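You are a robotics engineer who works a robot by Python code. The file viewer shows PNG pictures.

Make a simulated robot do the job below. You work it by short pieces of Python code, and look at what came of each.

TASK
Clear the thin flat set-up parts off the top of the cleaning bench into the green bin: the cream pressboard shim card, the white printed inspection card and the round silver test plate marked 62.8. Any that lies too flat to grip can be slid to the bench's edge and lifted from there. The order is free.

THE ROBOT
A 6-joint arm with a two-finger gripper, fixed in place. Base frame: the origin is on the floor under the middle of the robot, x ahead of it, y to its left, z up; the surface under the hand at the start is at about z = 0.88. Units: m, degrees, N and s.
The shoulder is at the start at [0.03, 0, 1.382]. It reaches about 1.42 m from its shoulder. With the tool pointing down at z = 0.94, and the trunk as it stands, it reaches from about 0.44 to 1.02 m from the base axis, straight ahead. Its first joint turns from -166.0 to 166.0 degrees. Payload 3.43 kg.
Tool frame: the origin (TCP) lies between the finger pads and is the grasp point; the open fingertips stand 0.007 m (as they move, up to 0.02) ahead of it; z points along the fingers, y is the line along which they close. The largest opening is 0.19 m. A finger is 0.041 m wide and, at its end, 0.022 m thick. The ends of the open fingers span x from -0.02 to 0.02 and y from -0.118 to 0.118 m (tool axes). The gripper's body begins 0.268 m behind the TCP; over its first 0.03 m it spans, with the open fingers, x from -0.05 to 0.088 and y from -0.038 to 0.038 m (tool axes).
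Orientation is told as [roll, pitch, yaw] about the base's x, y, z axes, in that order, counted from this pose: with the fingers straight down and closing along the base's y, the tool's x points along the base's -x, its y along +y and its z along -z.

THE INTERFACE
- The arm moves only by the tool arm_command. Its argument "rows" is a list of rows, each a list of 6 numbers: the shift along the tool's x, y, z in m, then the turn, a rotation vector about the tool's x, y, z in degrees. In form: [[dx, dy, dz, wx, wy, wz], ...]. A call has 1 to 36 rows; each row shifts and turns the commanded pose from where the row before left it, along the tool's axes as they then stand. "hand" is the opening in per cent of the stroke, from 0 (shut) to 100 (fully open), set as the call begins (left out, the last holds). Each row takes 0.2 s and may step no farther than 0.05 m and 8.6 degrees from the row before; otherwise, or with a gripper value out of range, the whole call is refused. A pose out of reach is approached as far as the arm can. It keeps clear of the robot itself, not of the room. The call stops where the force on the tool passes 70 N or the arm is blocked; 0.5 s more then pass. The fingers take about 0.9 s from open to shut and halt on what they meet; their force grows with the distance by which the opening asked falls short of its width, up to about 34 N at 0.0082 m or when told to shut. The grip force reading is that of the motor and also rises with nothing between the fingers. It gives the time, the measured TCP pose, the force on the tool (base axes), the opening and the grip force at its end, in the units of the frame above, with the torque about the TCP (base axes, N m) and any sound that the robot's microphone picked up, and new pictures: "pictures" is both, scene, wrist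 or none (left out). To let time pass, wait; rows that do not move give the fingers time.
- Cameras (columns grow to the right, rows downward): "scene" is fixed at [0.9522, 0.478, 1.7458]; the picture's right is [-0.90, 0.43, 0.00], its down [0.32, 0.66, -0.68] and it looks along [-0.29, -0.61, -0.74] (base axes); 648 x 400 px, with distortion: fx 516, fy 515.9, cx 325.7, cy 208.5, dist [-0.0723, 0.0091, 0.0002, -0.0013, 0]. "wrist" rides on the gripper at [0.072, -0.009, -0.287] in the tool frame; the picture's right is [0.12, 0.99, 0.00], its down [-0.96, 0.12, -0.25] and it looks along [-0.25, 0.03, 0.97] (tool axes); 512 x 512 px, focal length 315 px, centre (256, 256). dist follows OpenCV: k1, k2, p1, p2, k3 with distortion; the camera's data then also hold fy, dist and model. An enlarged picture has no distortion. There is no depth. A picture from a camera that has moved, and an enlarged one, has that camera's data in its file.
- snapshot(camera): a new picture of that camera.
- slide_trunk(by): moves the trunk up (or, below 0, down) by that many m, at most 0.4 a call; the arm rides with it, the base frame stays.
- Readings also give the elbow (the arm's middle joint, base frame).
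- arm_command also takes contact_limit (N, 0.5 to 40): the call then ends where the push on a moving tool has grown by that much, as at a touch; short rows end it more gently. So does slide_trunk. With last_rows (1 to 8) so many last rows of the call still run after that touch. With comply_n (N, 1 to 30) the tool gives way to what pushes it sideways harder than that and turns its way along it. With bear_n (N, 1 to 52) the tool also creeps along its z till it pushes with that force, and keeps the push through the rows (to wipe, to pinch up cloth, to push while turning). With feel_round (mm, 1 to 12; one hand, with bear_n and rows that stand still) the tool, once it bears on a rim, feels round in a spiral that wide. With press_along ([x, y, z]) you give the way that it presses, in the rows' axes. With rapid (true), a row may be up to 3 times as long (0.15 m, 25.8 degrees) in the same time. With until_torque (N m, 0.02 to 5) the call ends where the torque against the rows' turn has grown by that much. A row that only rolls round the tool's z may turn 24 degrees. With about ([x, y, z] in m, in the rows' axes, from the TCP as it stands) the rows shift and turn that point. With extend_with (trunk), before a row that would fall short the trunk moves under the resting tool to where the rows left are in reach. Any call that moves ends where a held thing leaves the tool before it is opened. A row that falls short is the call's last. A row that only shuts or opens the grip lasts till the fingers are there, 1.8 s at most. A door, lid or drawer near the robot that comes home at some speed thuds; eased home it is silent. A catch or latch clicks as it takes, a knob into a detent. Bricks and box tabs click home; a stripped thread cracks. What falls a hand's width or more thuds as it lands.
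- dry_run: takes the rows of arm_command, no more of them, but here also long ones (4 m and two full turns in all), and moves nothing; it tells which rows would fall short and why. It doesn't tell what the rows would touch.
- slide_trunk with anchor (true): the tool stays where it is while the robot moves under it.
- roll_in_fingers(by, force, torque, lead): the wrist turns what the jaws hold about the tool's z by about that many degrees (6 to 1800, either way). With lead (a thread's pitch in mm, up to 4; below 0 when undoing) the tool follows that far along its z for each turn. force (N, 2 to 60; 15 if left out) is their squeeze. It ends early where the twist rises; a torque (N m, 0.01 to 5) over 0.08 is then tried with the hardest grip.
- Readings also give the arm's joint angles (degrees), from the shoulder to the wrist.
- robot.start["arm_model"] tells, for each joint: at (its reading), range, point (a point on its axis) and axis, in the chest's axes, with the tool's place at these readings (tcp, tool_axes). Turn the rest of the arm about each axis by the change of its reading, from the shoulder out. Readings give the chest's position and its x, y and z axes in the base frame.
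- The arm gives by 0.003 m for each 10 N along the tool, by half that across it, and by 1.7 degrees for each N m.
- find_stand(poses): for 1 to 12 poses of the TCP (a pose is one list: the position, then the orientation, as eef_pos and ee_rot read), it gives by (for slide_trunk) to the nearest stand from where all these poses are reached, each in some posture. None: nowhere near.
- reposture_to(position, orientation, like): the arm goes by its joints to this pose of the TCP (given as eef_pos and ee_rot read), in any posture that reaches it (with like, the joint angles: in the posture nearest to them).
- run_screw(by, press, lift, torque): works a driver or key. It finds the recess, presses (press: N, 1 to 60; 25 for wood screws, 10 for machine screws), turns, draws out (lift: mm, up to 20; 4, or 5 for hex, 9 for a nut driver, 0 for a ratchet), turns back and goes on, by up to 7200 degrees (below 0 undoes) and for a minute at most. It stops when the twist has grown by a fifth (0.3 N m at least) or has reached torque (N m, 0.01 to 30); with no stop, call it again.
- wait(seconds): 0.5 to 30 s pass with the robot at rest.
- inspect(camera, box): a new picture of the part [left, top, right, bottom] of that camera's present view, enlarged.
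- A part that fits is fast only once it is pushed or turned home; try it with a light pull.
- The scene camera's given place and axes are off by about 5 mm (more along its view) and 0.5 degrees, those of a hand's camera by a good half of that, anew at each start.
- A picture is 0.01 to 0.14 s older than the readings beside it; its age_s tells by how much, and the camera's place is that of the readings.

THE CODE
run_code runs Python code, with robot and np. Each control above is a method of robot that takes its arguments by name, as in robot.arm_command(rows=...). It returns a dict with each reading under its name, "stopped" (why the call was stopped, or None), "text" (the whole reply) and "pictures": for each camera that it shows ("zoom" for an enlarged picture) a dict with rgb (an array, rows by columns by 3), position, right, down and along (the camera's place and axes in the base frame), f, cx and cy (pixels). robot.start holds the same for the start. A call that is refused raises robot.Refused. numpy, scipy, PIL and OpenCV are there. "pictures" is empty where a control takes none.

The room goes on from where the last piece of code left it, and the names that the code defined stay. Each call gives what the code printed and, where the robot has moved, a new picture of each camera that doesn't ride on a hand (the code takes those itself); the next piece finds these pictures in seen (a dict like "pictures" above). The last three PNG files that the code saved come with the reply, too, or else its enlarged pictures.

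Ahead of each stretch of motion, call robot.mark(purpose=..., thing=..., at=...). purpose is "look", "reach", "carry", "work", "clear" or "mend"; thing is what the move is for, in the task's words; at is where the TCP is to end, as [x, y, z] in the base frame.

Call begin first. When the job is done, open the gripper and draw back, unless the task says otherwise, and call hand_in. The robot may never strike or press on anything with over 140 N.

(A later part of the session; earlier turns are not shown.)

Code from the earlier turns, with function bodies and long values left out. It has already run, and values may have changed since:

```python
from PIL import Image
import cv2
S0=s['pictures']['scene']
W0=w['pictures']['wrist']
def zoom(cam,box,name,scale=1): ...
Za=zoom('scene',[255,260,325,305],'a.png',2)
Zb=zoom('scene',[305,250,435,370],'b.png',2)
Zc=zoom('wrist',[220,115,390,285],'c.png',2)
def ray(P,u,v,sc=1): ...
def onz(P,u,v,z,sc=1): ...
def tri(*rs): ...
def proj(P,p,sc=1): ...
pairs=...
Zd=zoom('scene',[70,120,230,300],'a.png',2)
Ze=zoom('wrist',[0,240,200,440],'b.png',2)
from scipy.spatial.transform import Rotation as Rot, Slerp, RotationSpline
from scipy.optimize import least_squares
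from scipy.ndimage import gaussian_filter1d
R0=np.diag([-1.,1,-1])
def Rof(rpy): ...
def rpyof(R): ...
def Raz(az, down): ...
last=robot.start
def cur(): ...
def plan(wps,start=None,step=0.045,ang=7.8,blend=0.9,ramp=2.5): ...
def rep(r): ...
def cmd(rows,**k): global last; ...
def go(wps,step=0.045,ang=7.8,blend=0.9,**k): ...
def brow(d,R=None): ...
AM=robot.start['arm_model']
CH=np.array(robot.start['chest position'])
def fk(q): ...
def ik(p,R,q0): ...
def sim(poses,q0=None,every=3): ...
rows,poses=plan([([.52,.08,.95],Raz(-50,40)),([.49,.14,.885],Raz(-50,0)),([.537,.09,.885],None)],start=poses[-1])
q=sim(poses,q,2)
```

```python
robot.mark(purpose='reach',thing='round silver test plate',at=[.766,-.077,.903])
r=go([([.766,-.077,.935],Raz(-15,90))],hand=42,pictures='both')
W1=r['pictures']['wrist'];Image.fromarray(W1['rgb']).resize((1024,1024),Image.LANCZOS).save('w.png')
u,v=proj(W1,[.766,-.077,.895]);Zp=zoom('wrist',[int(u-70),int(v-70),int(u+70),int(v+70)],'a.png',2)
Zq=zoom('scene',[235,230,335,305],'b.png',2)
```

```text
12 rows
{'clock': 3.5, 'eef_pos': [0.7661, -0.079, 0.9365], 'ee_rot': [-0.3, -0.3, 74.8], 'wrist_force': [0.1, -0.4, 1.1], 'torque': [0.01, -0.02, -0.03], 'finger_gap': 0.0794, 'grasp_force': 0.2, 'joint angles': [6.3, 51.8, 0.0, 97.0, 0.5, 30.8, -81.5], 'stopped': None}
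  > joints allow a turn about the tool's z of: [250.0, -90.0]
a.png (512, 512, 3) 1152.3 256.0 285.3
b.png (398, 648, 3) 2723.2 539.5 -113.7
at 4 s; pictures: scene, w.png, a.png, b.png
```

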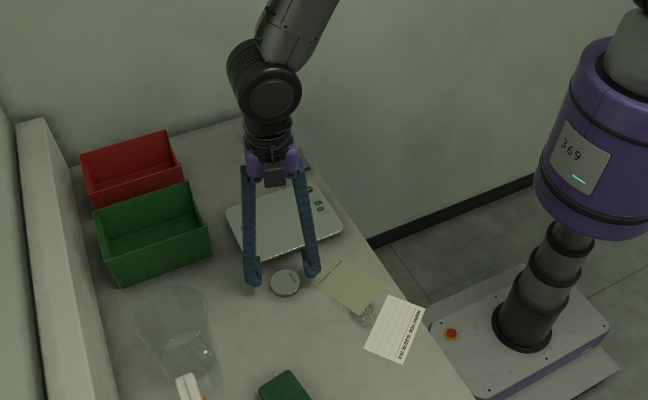

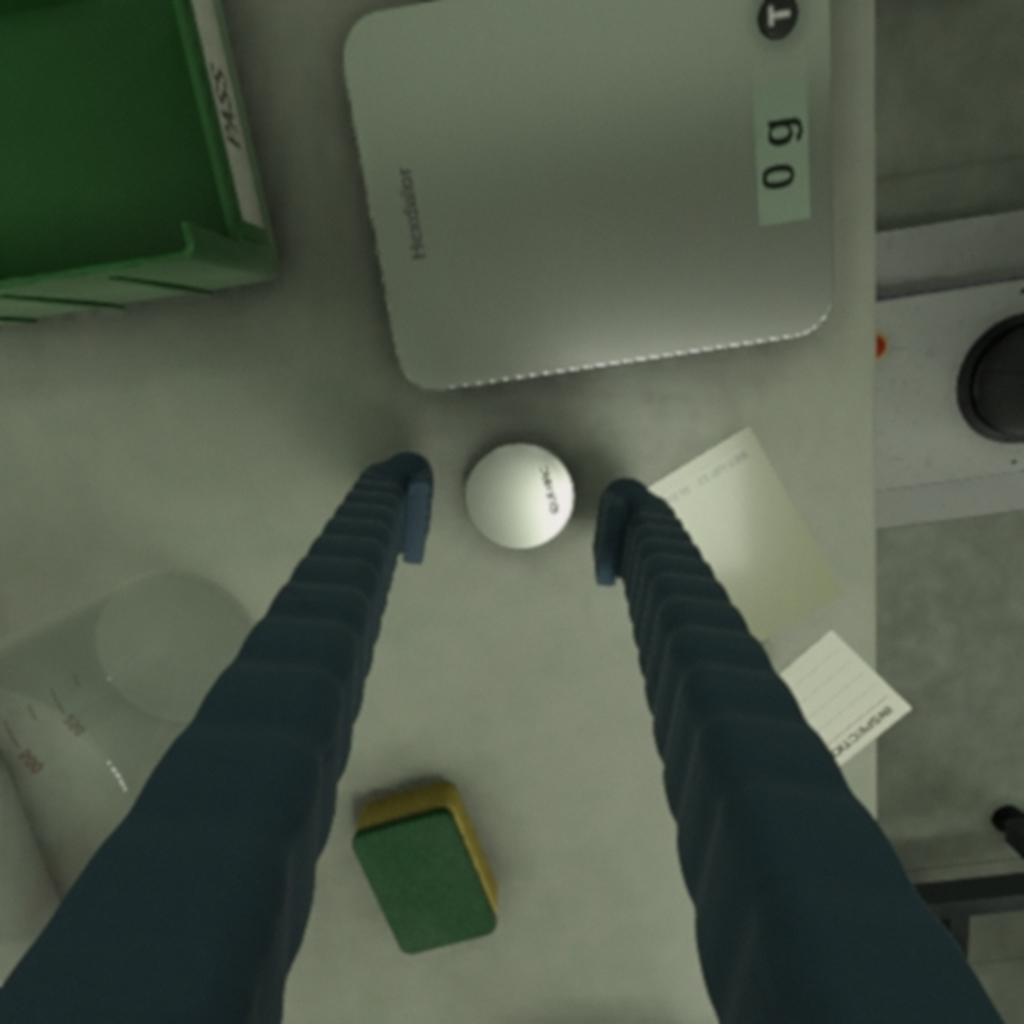

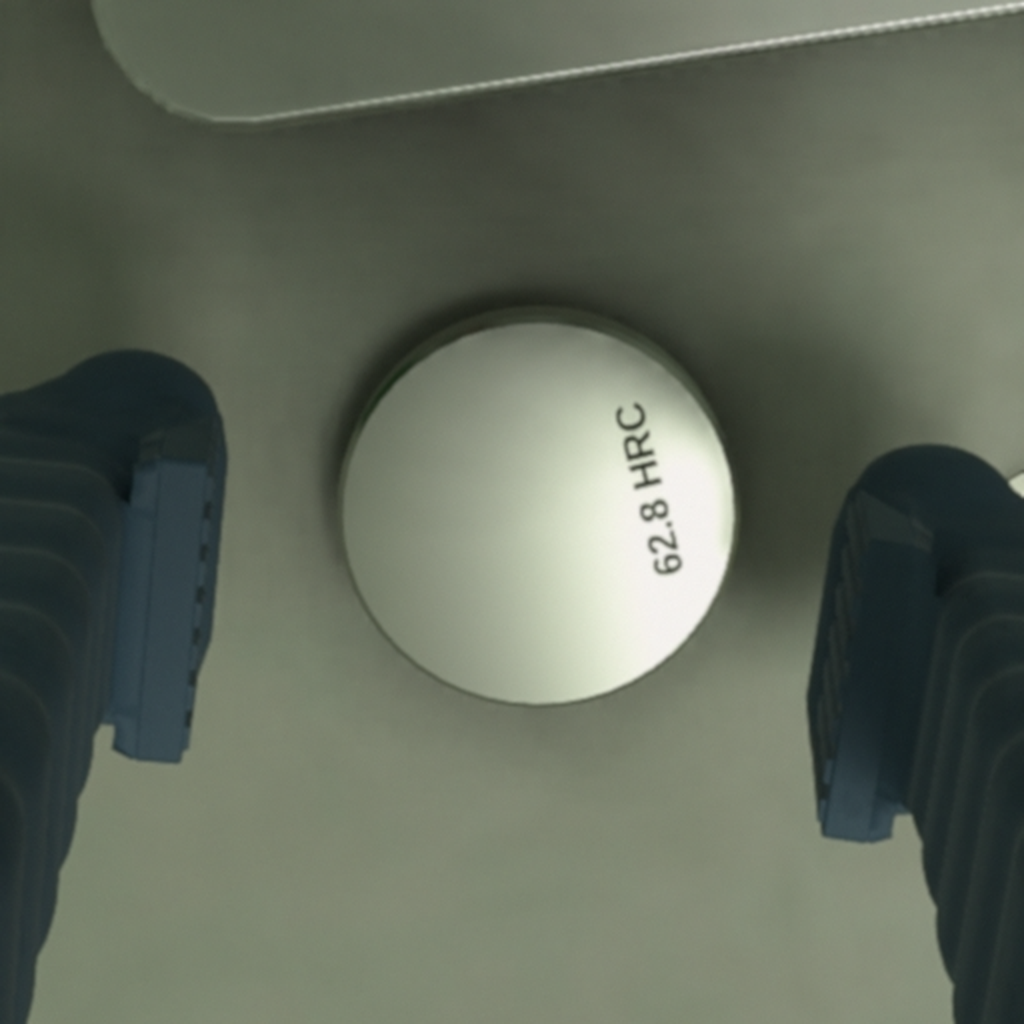

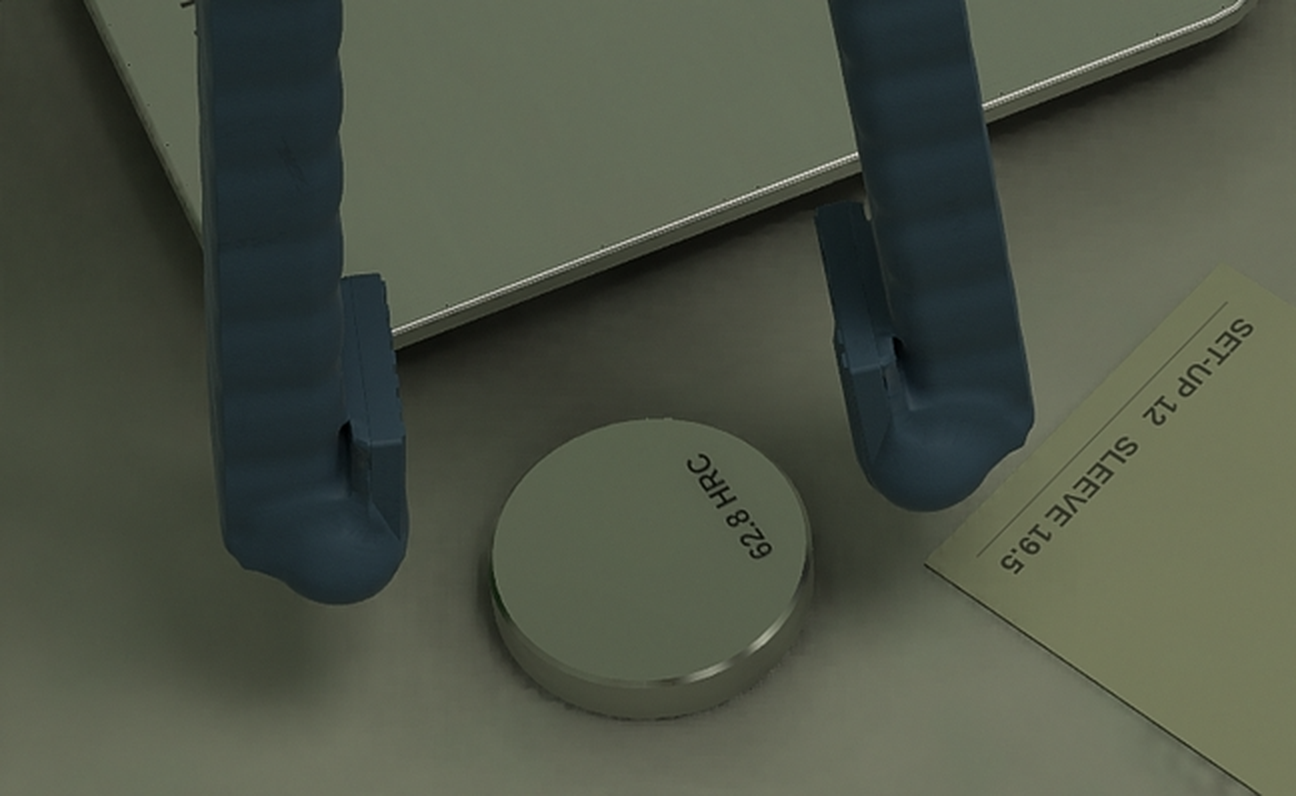

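```python
print('plate',*tri(ray(Zp,538,512,2),ray(Zc,163,749,2)))
for z in(.885,.89,.895,.9):
    print(z,onz(Zp,538,512,z,2),onz(Zc,163,749,z,2),np.linalg.norm(onz(Zp,339,512,z,2)-onz(Zp,738,512,z,2)),np.linalg.norm(onz(Zc,73,749,z,2)-onz(Zc,253,749,z,2)),np.linalg.norm(onz(Za,295,400,z,2)-onz(Za,833,380,z,2)))
for z in(.875,.88,.885,.89):
    a=onz(W1,749,428,z,2);b=onz(W1,913,708,z,2);c=onz(Zc,150,345,z,2);d=onz(Zc,781,122,z,2)
    print(z,a,c,b,d,np.linalg.norm(a-b),np.linalg.norm(c-d),np.linalg.norm(onz(Zb,445,33,z,2)-onz(Zb,1010,386,z,2)))
p,R=cur()
for y in(-.0397,.0397):
    for x in(-.012,.012): print(proj(Zp,p+R@[x,y,.009],2),proj(Zq,p+R@[x,y,.009],2))
print('edge',onz(W1,876,50,.882,2),onz(W1,877,800,.882,2),'bin',onz(W1,277,278,.882,2),onz(W1,185,257,.98,2))
```

```text
plate [ 0.7635 -0.0775  0.9006] [0.0008, 0.0008]
0.885 [ 0.7632 -0.0744  0.885 ] [ 0.7673 -0.0771  0.885 ] 0.06021156565915915 0.05979000121409419 0.06119708375583647
0.89 [ 0.7631 -0.0755  0.89  ] [ 0.7663 -0.0771  0.89  ] 0.05932322742281871 0.05930727877574367 0.060841617423611584
0.895 [ 0.763  -0.0767  0.895 ] [ 0.7653 -0.077   0.895 ] 0.05843488918647826 0.05882455633739317 0.06048615109138663
0.9 [ 0.7628 -0.0778  0.9   ] [ 0.7643 -0.077   0.9   ] 0.0575465509501377 0.05834183389904266 0.06013068475916174
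0.875 [ 0.6326 -0.0921  0.875 ] [ 0.6388 -0.096   0.875 ] [0.541  0.0965 0.875 ] [0.5487 0.092  0.875 ] 0.20974249010320845 0.20844755683318875 0.21171523460047312
0.88 [ 0.6344 -0.093   0.88  ] [ 0.6388 -0.0958  0.88  ] [0.5441 0.093  0.88  ] [0.5495 0.0907 0.88  ] 0.20673672211663335 0.20679137093748567 0.21049959820520173
0.885 [ 0.6361 -0.0939  0.885 ] [ 0.6389 -0.0956  0.885 ] [0.5471 0.0894 0.885 ] [0.5502 0.0894 0.885 ] 0.20373095413005832 0.20513518504178263 0.20928396180993014
0.89 [ 0.6379 -0.0947  0.89  ] [ 0.6389 -0.0954  0.89  ] [0.5502 0.0858 0.89  ] [0.551  0.0881 0.89  ] 0.2007251861434832 0.20347899914607956 0.20806832541465883
[207.0203 606.6443] [473.1619 541.1211]
[223.0248 430.7995] [459.3637 434.5756]
[795.7787 674.5833] [907.2897 477.2604]
[823.0355 501.5058] [886.7181 372.7845]
edge [ 0.5669 -0.2627  0.882 ] [0.567  0.1547 0.882 ] bin [ 0.8698 -0.2051  0.882 ] [ 0.8681 -0.2019  0.98  ]
at 4 s; pictures: none, as the robot has not moved
```

```python
def torows(poses,start=None):
    p,R=start if start is not None else cur();rows=[]
    for q,Q in poses:
        q=np.array(q,float);rows.append([float(v) for v in [*(R.T@(q-p)),*Rot.from_matrix(R.T@Q).as_rotvec(degrees=True)]]);p,R=q,Q
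    return rows
def lin(a,b,n):
    sl=Slerp([0,1],Rot.from_matrix([a[1],b[1]]))
    return [(np.array(a[0])+(np.array(b[0])-a[0])*t,sl(t).as_matrix()) for t in np.linspace(0,1,n+1)[1:]]
Rp=Raz(5,90)
ps=lin(cur(),([.7645,-.077,.910],Rp),6); ps+=lin(ps[-1],([.7645,-.077,.894],Rp),13)
r=cmd(torows(ps),hand=38,contact_limit=3)
Zq=zoom('scene',[245,245,325,305],'b.png',2);Zp=zoom('wrist',[186,186,326,326],'a.png',2)
```

```text
{'clock': 7.4, 'eef_pos': [0.7639, -0.0746, 0.8999], 'ee_rot': [0.5, 0.2, 94.8], 'wrist_force': [0.1, -0.7, 0.0], 'torque': [-0.02, 0.0, -0.01], 'finger_gap': 0.0716, 'grasp_force': 0.1, 'joint angles': [5.7, 55.0, 0.0, 96.2, -0.5, 29.2, -100.2], 'stopped': "stopped in row 17: the force on the tool changed by as much as was asked; the commanded pose now lies on the row's line, as far along as the tool got"}
  > joints allow a turn about the tool's z of: [270.0, -70.0]
  > stopped in row 17: the force on the tool changed by as much as was asked; the commanded pose now lies on the row's line, as far along as the tool got
b.png (398, 648, 3) 3401.0 593.1 -240.9
a.png (512, 512, 3) 1152.3 256.0 256.0
at 7 s; pictures: scene, b.png, a.png
```

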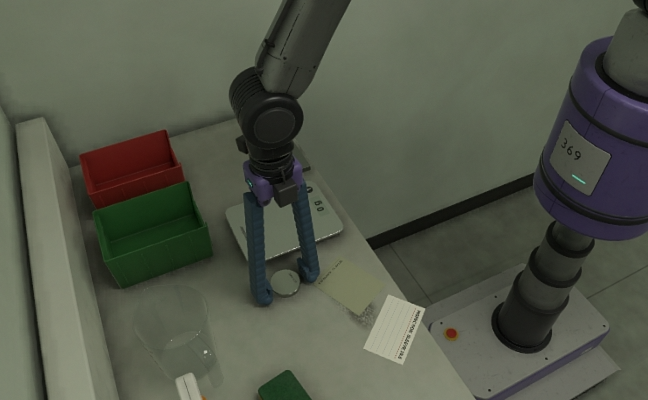

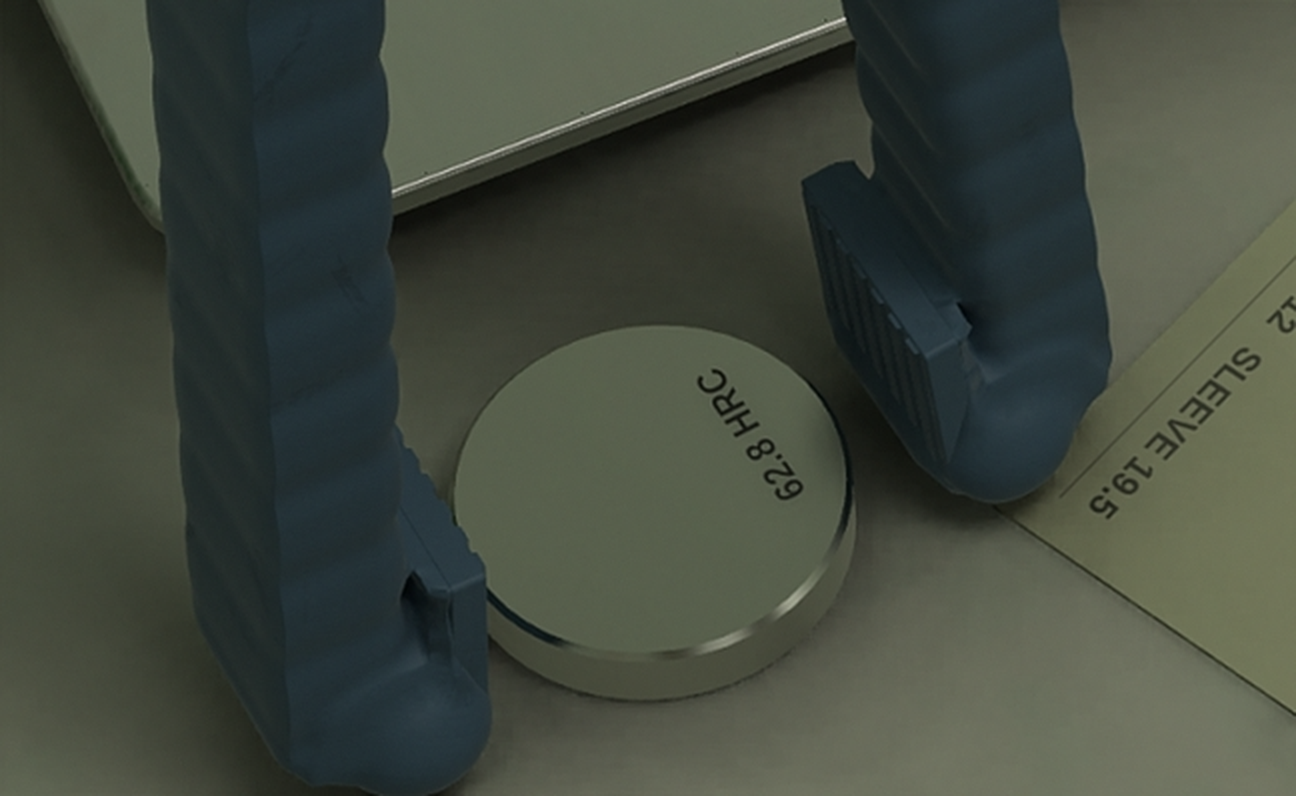

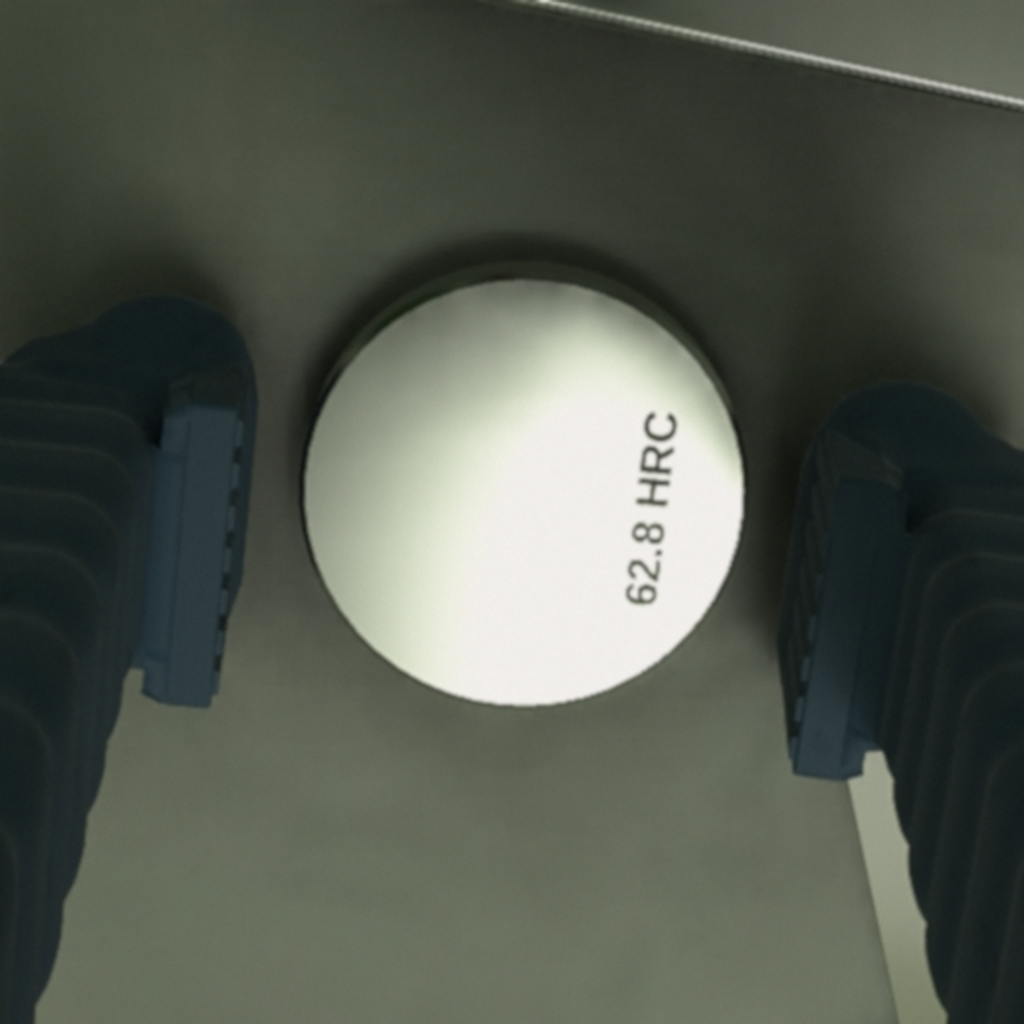

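```python
r=cmd([[0,0,0,0,0,0]]*2,hand=0)
Zq=zoom('scene',[245,245,325,305],'b.png',2);Zp=zoom('wrist',[186,186,326,326],'a.png',2)
```

```text
{'clock': 8.2, 'eef_pos': [0.764, -0.0745, 0.9002], 'ee_rot': [0.3, 0.5, 95.4], 'wrist_force': [-1.6, -1.3, 1.3], 'torque': [0.0, 0.08, 0.02], 'finger_gap': 0.058, 'grasp_force': 33.3, 'joint angles': [5.6, 54.9, 0.0, 96.4, -0.9, 28.9, -100.2], 'stopped': None}
  > mean force: [-0.38, -0.52, 1.18]
  > joints allow a turn about the tool's z of: [270.0, -70.0]
b.png (398, 648, 3) 3401.0 593.1 -240.9
a.png (512, 512, 3) 1152.3 256.0 256.0
at 8 s; pictures: scene, b.png, a.png
```

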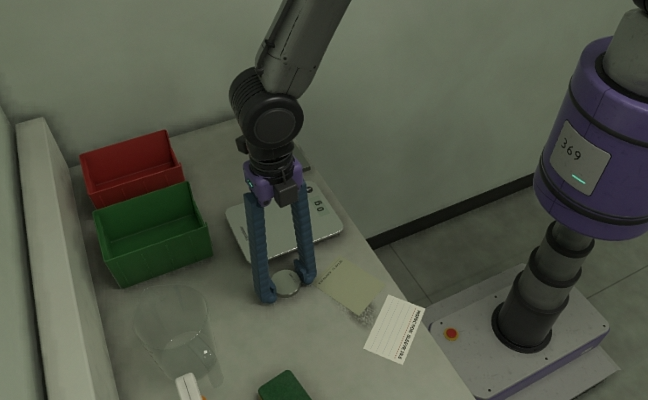

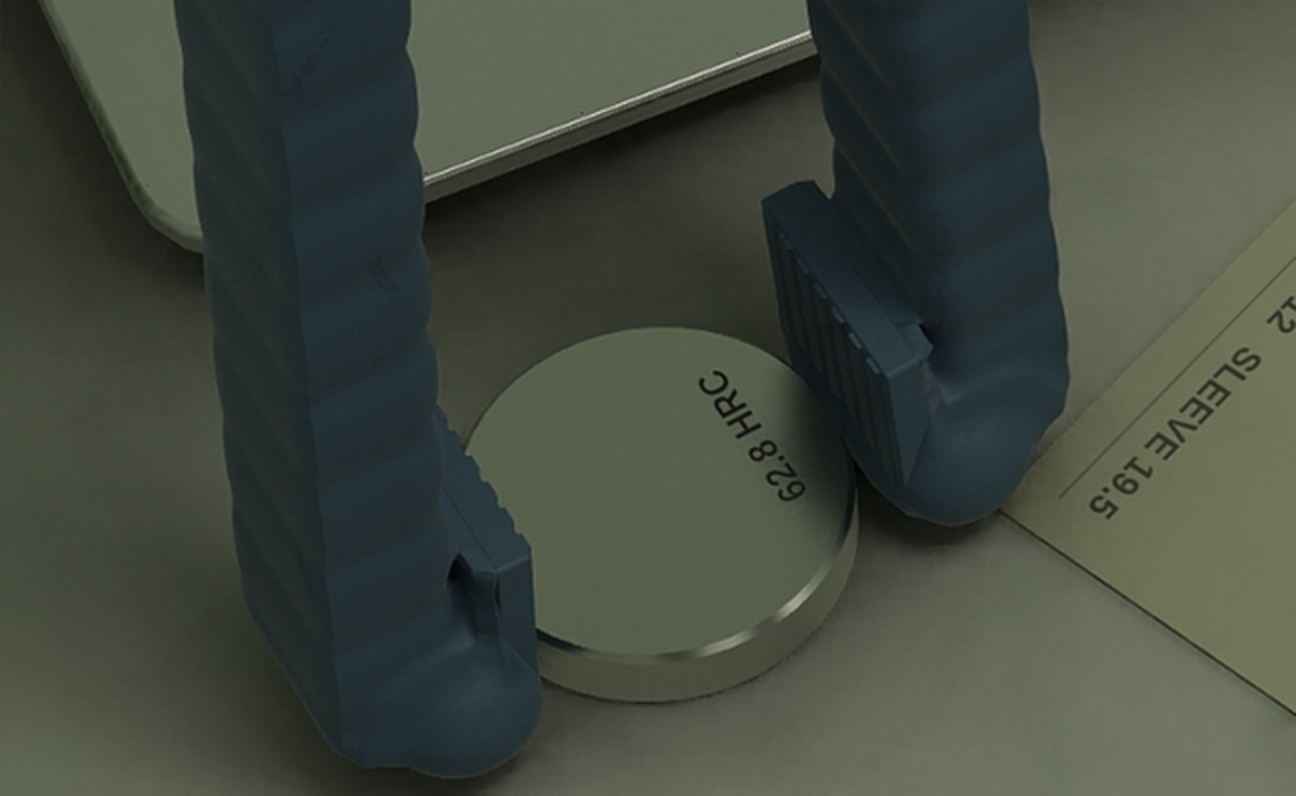

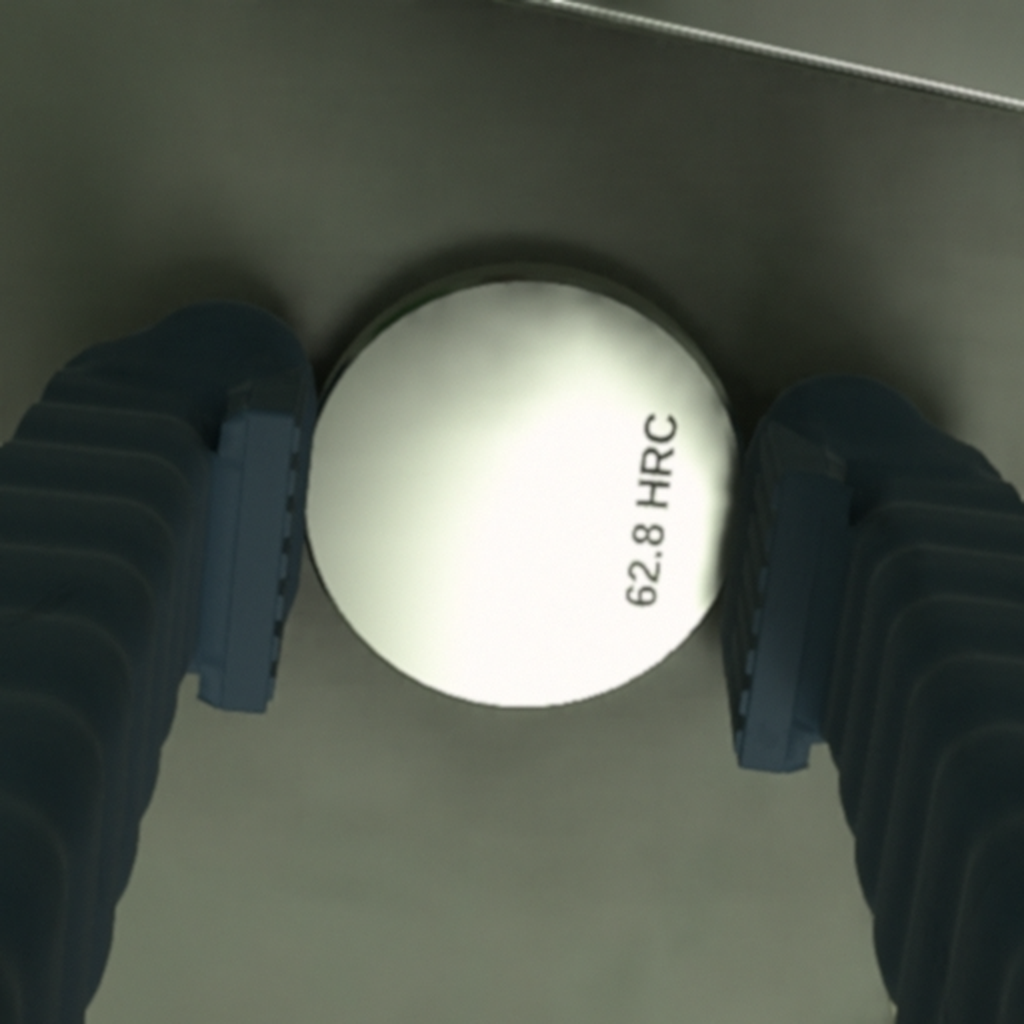

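```python
robot.mark(purpose='carry',thing='round silver test plate',at=[.952,-.273,.904])
Rb=Raz(0,90)
wps=[([.764,-.076,.94],None),([.80,-.115,1.035],Raz(3,90)),([.952,-.273,1.04],Rb),([.952,-.273,.918],Rb)]
rows,poses=plan(wps,step=0.036,blend=1.0)
for p,_ in poses: print(p,end=' ')
print(robot.dry_run(rows=rows)['text'])
r=cmd(rows,pictures='wrist')
W2=r['pictures']['wrist'];Image.fromarray(W2['rgb']).resize((1024,1024),Image.LANCZOS).save('w.png')
```

```text
[ 0.7642 -0.0749  0.9079] [ 0.766  -0.0774  0.9264] [ 0.7717 -0.0841  0.9544] [ 0.7811 -0.0945  0.9842] [ 0.7939 -0.1082  1.0108] [ 0.8107 -0.126   1.0283] [ 0.8316 -0.1478  1.0352] [ 0.8552 -0.1723  1.0368] [ 0.8791 -0.1972  1.0376] [ 0.9026 -0.2216  1.0384] [ 0.9252 -0.2452  1.0372] [ 0.9422 -0.2628  1.0277] [ 0.9501 -0.2711  1.0056] [ 0.952 -0.273  0.974] [ 0.952  -0.273   0.9442] [ 0.952  -0.273   0.9256] [ 0.952 -0.273  0.918] every row is in reach
{'clock': 12.1, 'eef_pos': [0.9517, -0.2761, 0.9142], 'ee_rot': [0.0, -0.6, 89.8], 'wrist_force': [-0.7, -0.6, -2.9], 'torque': [0.01, -0.04, 0.01], 'finger_gap': 0.058, 'grasp_force': 33.6, 'joint angles': [16.9, 74.0, 0.0, 44.1, 0.7, 62.0, -107.0], 'stopped': None}
  > joints allow a turn about the tool's z of: [280.0, -60.0]
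at 12 s; pictures: scene, w.png
```

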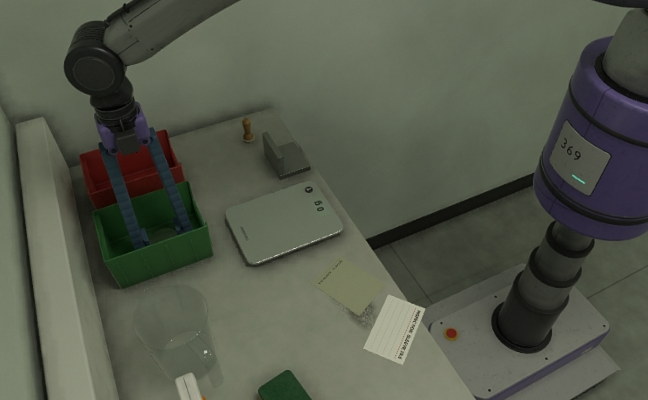

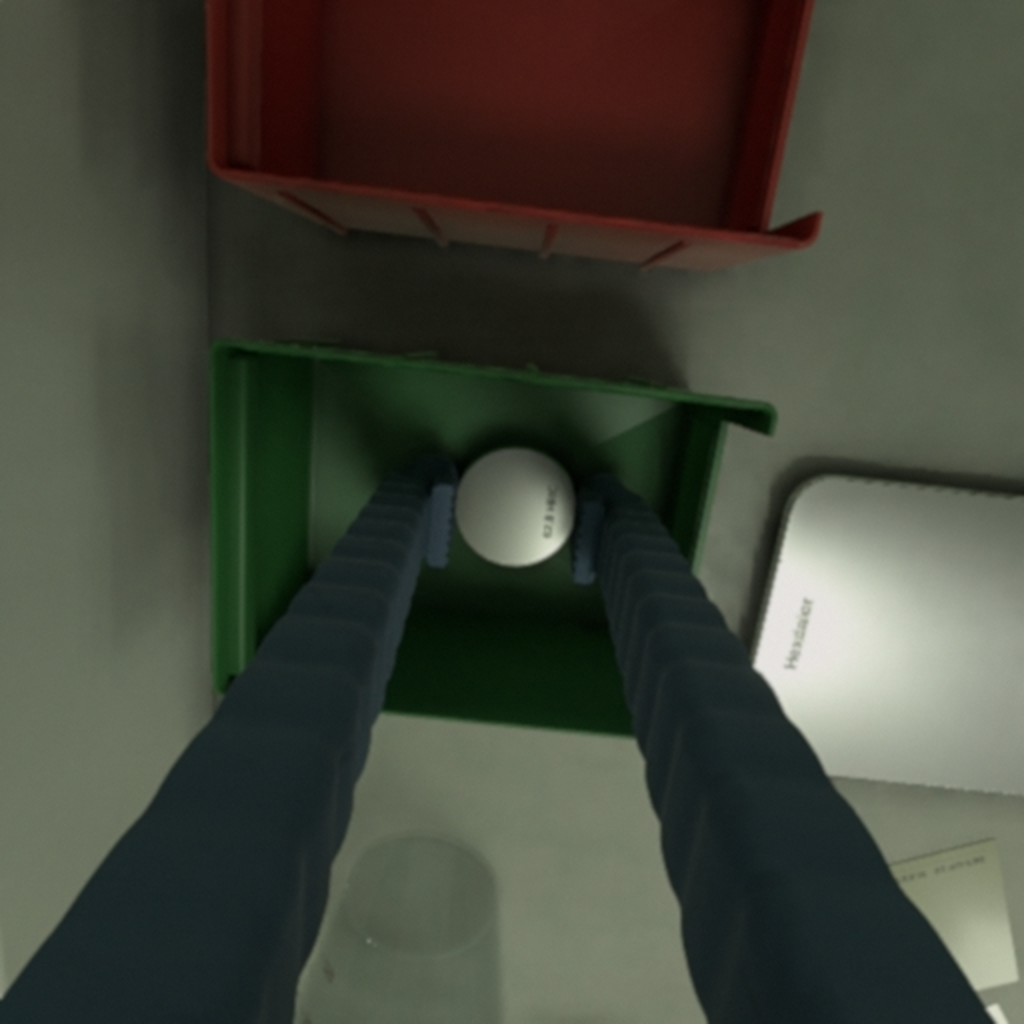

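```python
r=cmd([[0,0,.002,0,0,0]]*3+[[0,0,.0013,0,0,0]]*8,contact_limit=3)
for z in (.975,.985): print([onz(W2,*a,z,2) for a in[(214,342),(775,405),(216,694)]])
print([onz(W2,*a,.884,2) for a in[(313,362),(678,404)]], tri(ray(W2,775,405,2),ray(Zd,824,271,2)))
print(tri(ray(W2,216,694,2),ray(Ze,832,771,2)))
```

```text
{'clock': 14.7, 'eef_pos': [0.9512, -0.2751, 0.9042], 'ee_rot': [0.0, -0.6, 89.8], 'wrist_force': [-0.7, 0.2, -2.8], 'torque': [0.02, -0.05, 0.02], 'finger_gap': 0.058, 'grasp_force': 33.8, 'joint angles': [16.9, 74.7, 0.0, 43.9, 0.7, 61.5, -107.0], 'stopped': "stopped in row 10: the force on the tool changed by as much as was asked; the commanded pose now lies on the row's line, as far along as the tool got"}
  > joints allow a turn about the tool's z of: [280.0, -60.0]
  > stopped in row 10: the force on the tool changed by as much as was asked; the commanded pose now lies on the row's line, as far along as the tool got
[array([ 1.0619, -0.3397,  0.975 ]), array([ 0.8643, -0.3409,  0.975 ]), array([ 1.0621, -0.2021,  0.975 ])]
[array([ 1.0573, -0.3402,  0.985 ]), array([ 0.8685, -0.3413,  0.985 ]), array([ 1.0575, -0.2087,  0.985 ])]
[array([ 1.0553, -0.3312,  0.884 ]), array([ 0.8742, -0.3317,  0.884 ])] (array([ 0.8757, -0.3411,  0.995 ]), [0.0028, 0.0028])
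(array([ 1.0604, -0.2052,  0.9806]), [0.0009, 0.0009])
at 15 s; pictures: scene
```

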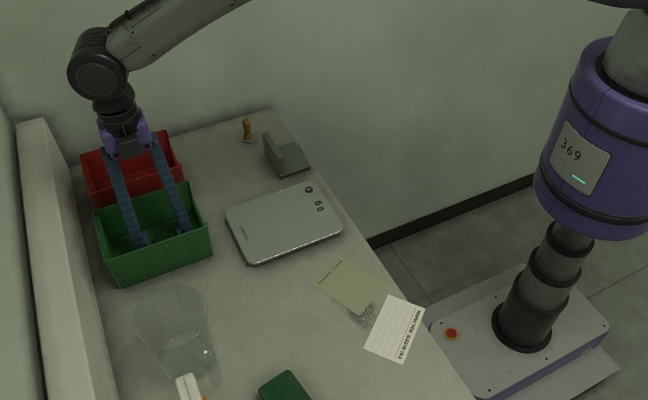

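```python
robot.mark(purpose='clear',thing='round silver test plate',at=[.951,-.275,.904])
r=cmd([[0]*6],hand=39)
robot.mark(purpose='reach',thing='cream pressboard shim card',at=[.659,-.023,.902])
Rs=Raz(-50,90)
rows,poses=plan([([.951,-.275,1.04],None),([.80,-.15,1.045],Raz(-25,90)),([.675,-.036,.965],Rs),([.659,-.023,.92],Rs)])
for p,_ in poses: print(p,end=' ')
print(robot.dry_run(rows=rows)['text'])
assert r['finger_gap']>.068
r=cmd(rows,pictures='wrist')
W3=r['pictures']['wrist'];Image.fromarray(W3['rgb']).resize((1024,1024),Image.LANCZOS).save('w.png')
Zd2=zoom('scene',[70,160,230,300],'a.png',2)
```

```text
{'clock': 15.2, 'eef_pos': [0.9509, -0.2747, 0.9052], 'ee_rot': [0.0, -0.6, 89.8], 'wrist_force': [0.2, -0.4, -1.1], 'torque': [0.01, -0.01, -0.02], 'finger_gap': 0.0736, 'grasp_force': 0.1, 'joint angles': [16.9, 74.8, 0.0, 43.6, 0.7, 61.7, -107.0], 'stopped': None}
  > mean force: [-0.04, -0.03, -0.67]
  > joints allow a turn about the tool's z of: [280.0, -60.0]
[ 0.9509 -0.2747  0.9163] [ 0.9509 -0.2748  0.9453] [ 0.9502 -0.2743  0.9866] [ 0.9423 -0.2678  1.0216] [ 0.92   -0.2493  1.0383] [ 0.8874 -0.2224  1.0421] [ 0.8535 -0.1943  1.0432] [ 0.8194 -0.1657  1.0419] [ 0.7869 -0.1377  1.0333] [ 0.7562 -0.1101  1.0169] [ 0.7262 -0.0827  0.9977] [ 0.6974 -0.0565  0.9767] [ 0.675  -0.0366  0.9517] [ 0.6628 -0.0261  0.9297] [ 0.659 -0.023  0.92 ] every row is in reach
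{'clock': 18.6, 'eef_pos': [0.6593, -0.0229, 0.9191], 'ee_rot': [-0.3, 0.4, 40.1], 'wrist_force': [0.1, 0.6, -0.3], 'torque': [-0.02, -0.01, 0.0], 'finger_gap': 0.0736, 'grasp_force': 0.1, 'joint angles': [1.9, 47.9, 0.0, 114.1, -1.5, 18.0, -40.7], 'stopped': None}
  > joints allow a turn about the tool's z of: [210.0, -130.0]
a.png (398, 648, 3) 1439.6 820.8 137.7
at 19 s; pictures: scene, w.png, a.png
```

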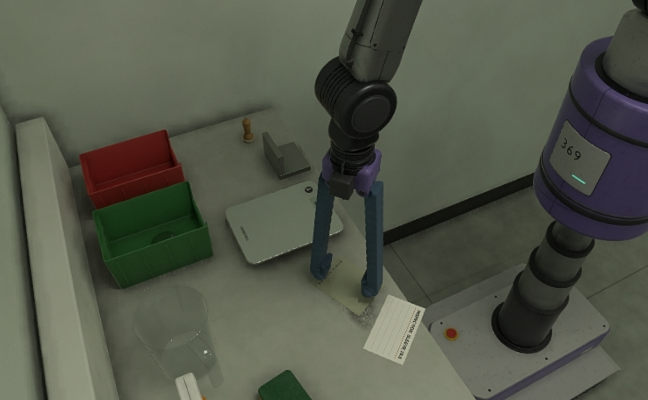

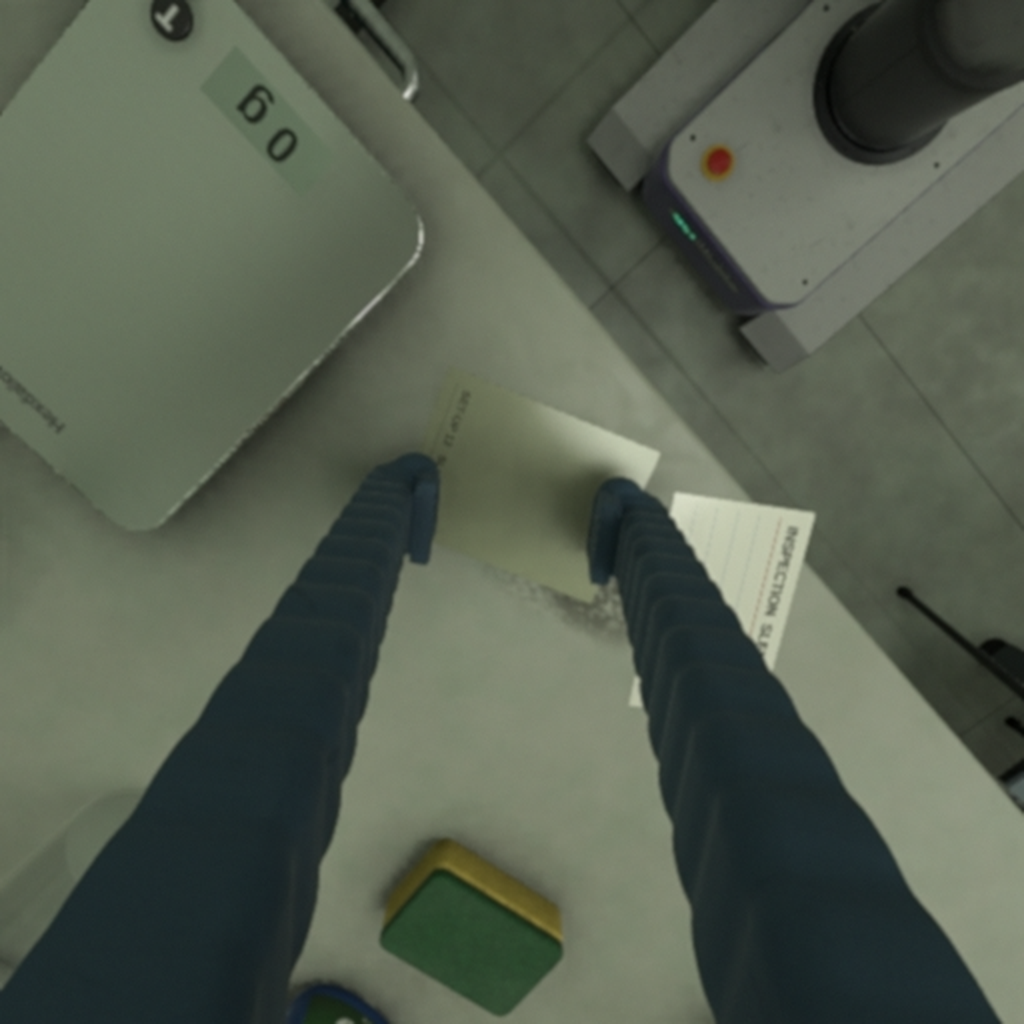

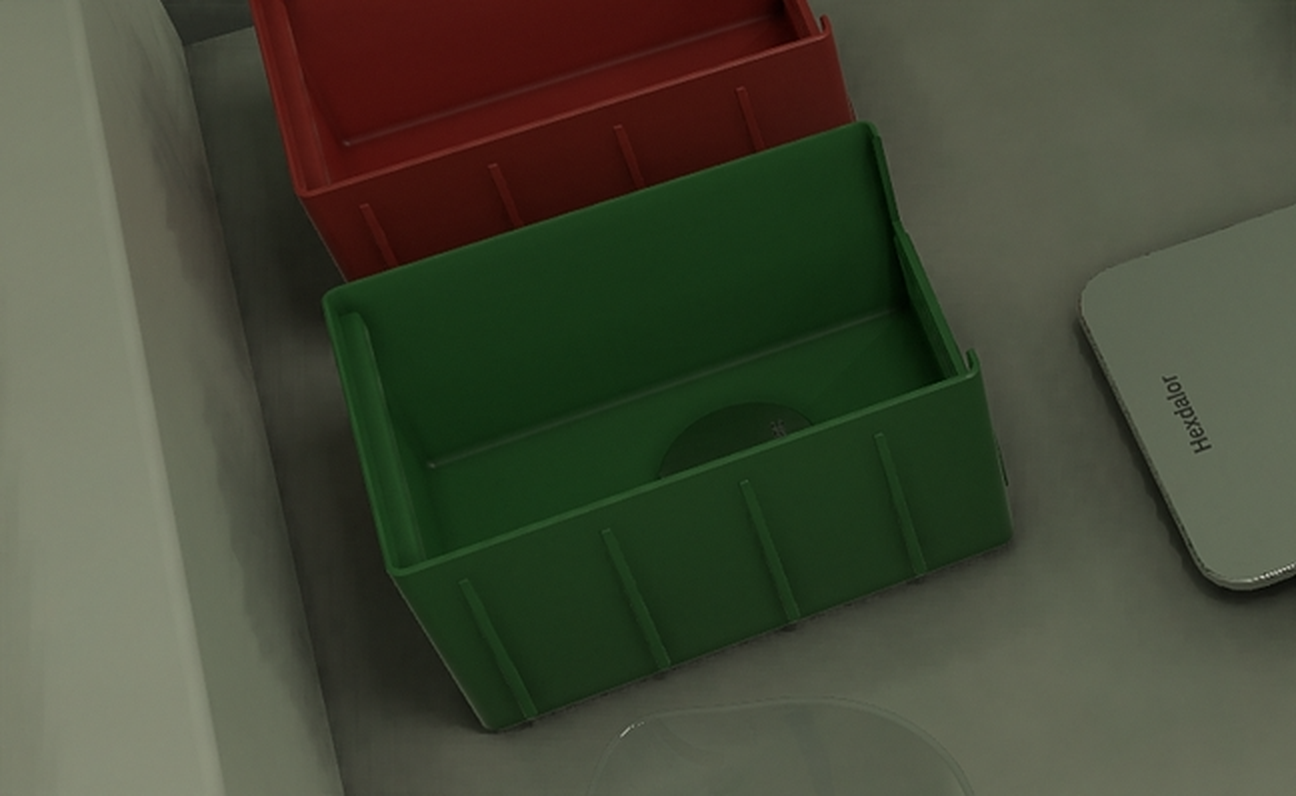

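```python
ZB=.881
print([onz(W3,*a,ZB,2) for a in[(455,372),(660,453),(675,492),(815,512),(629,705)]],[onz(W3,*a,ZB,2) for a in[(410,104),(591,308),(1000,785)]])
r=cmd([[0,0,.003,0,0,0]]*4+[[0,0,.0013,0,0,0]]*8,hand=0,contact_limit=3)
Zq=zoom('scene',[290,235,400,325],'b.png',2)
```

```text
[array([ 0.6375, -0.0906,  0.881 ]), array([0.5884, 0.011 , 0.881 ]), array([0.5958, 0.0322, 0.881 ]), array([0.5485, 0.0909, 0.881 ]), array([0.6943, 0.1108, 0.881 ])] [array([ 0.5693, -0.1903,  0.881 ]), array([ 0.5673, -0.0671,  0.881 ]), array([0.5677, 0.2998, 0.881 ])]
{'clock': 21.2, 'eef_pos': [0.6598, -0.0237, 0.9009], 'ee_rot': [0.0, 0.2, 40.2], 'wrist_force': [-0.7, -0.1, 0.0], 'torque': [0.03, 0.02, -0.01], 'finger_gap': 0.0002, 'grasp_force': 28.0, 'joint angles': [2.0, 49.6, 0.0, 113.7, -0.6, 16.8, -41.6], 'stopped': "stopped in row 11: the force on the tool changed by as much as was asked; the commanded pose now lies on the row's line, as far along as the tool got"}
  > joints allow a turn about the tool's z of: [210.0, -130.0]
  > stopped in row 11: the force on the tool changed by as much as was asked; the commanded pose now lies on the row's line, as far along as the tool got
b.png (398, 648, 3) 2264.1 238.5 -116.5
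at 21 s; pictures: scene, b.png
```

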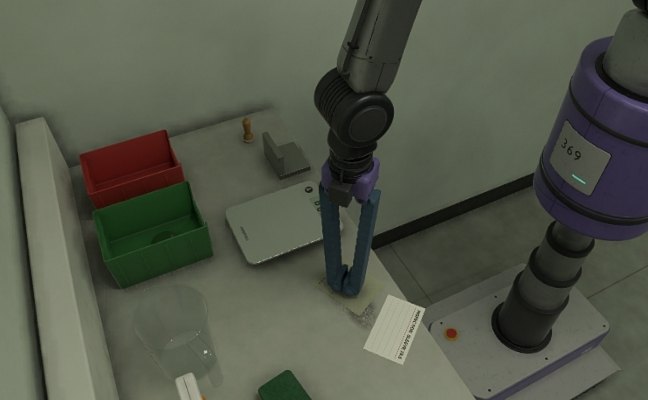

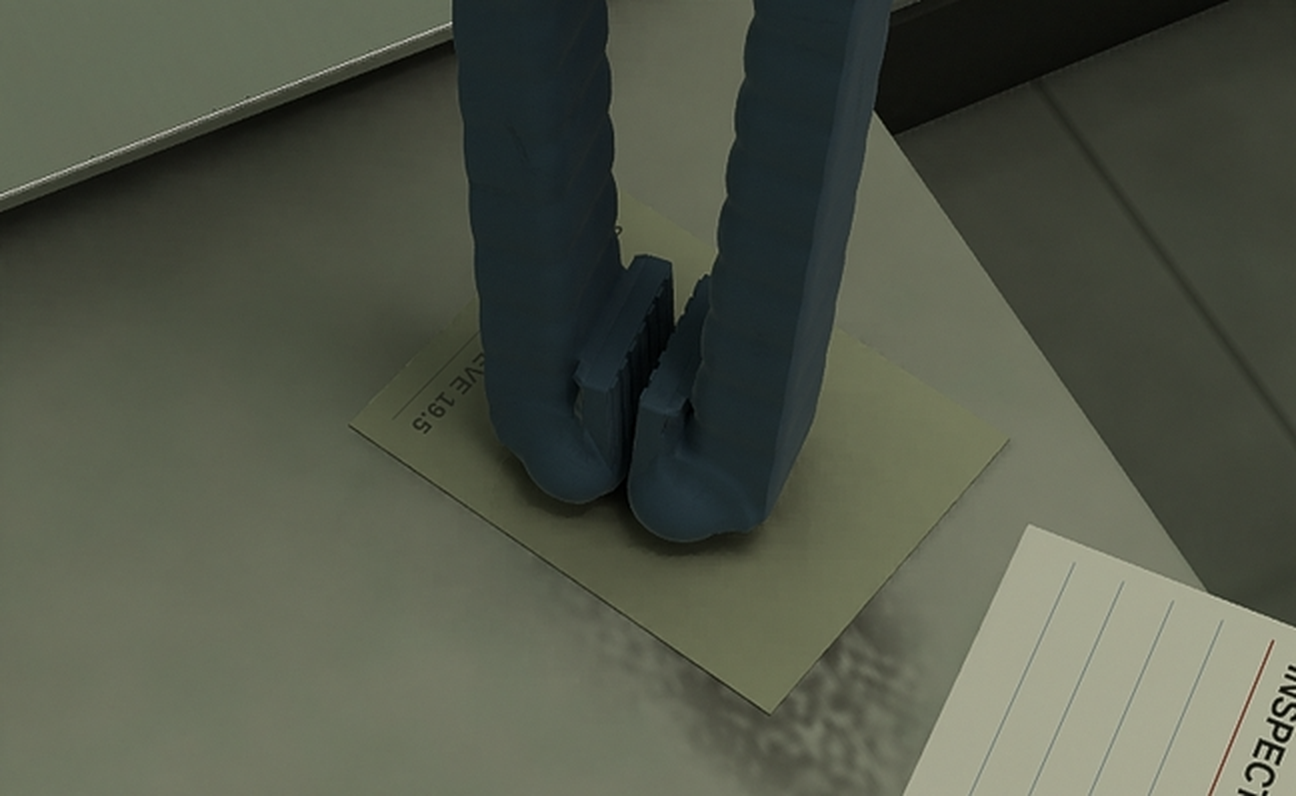

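```python
def slide_rows(d,turn,n):
    p,R=cur();ts=np.linspace(0,1,n+1)[1:];ts=ts*ts*(3-2*ts)
    return torows([(p+np.r_[d,0]*t,Rot.from_euler('z',turn*t,degrees=True).as_matrix()@R) for t in ts])
robot.mark(purpose='work',thing='cream pressboard shim card',at=[.596,-.058,.901])
r=cmd([[0]*6]*2+slide_rows([-.064,-.034],10,12),bear_n=5,pictures='wrist')
W4=r['pictures']['wrist'];Image.fromarray(W4['rgb']).resize((1024,1024),Image.LANCZOS).save('w.png')
Zq=zoom('scene',[310,215,440,325],'b.png',2)
```

```text
{'clock': 24.4, 'eef_pos': [0.5963, -0.0581, 0.8999], 'ee_rot': [-0.2, -0.1, 49.9], 'wrist_force': [0.8, -1.9, 4.3], 'torque': [-0.02, 0.02, 0.02], 'finger_gap': 0.0002, 'grasp_force': 28.0, 'joint angles': [5.9, 47.5, 0.0, 123.0, 0.3, 9.3, -56.1], 'stopped': None}
  > joints allow a turn about the tool's z of: [230.0, -120.0]
b.png (398, 648, 3) 1850.0 145.5 -23.4
at 24 s; pictures: scene, w.png, b.png
```

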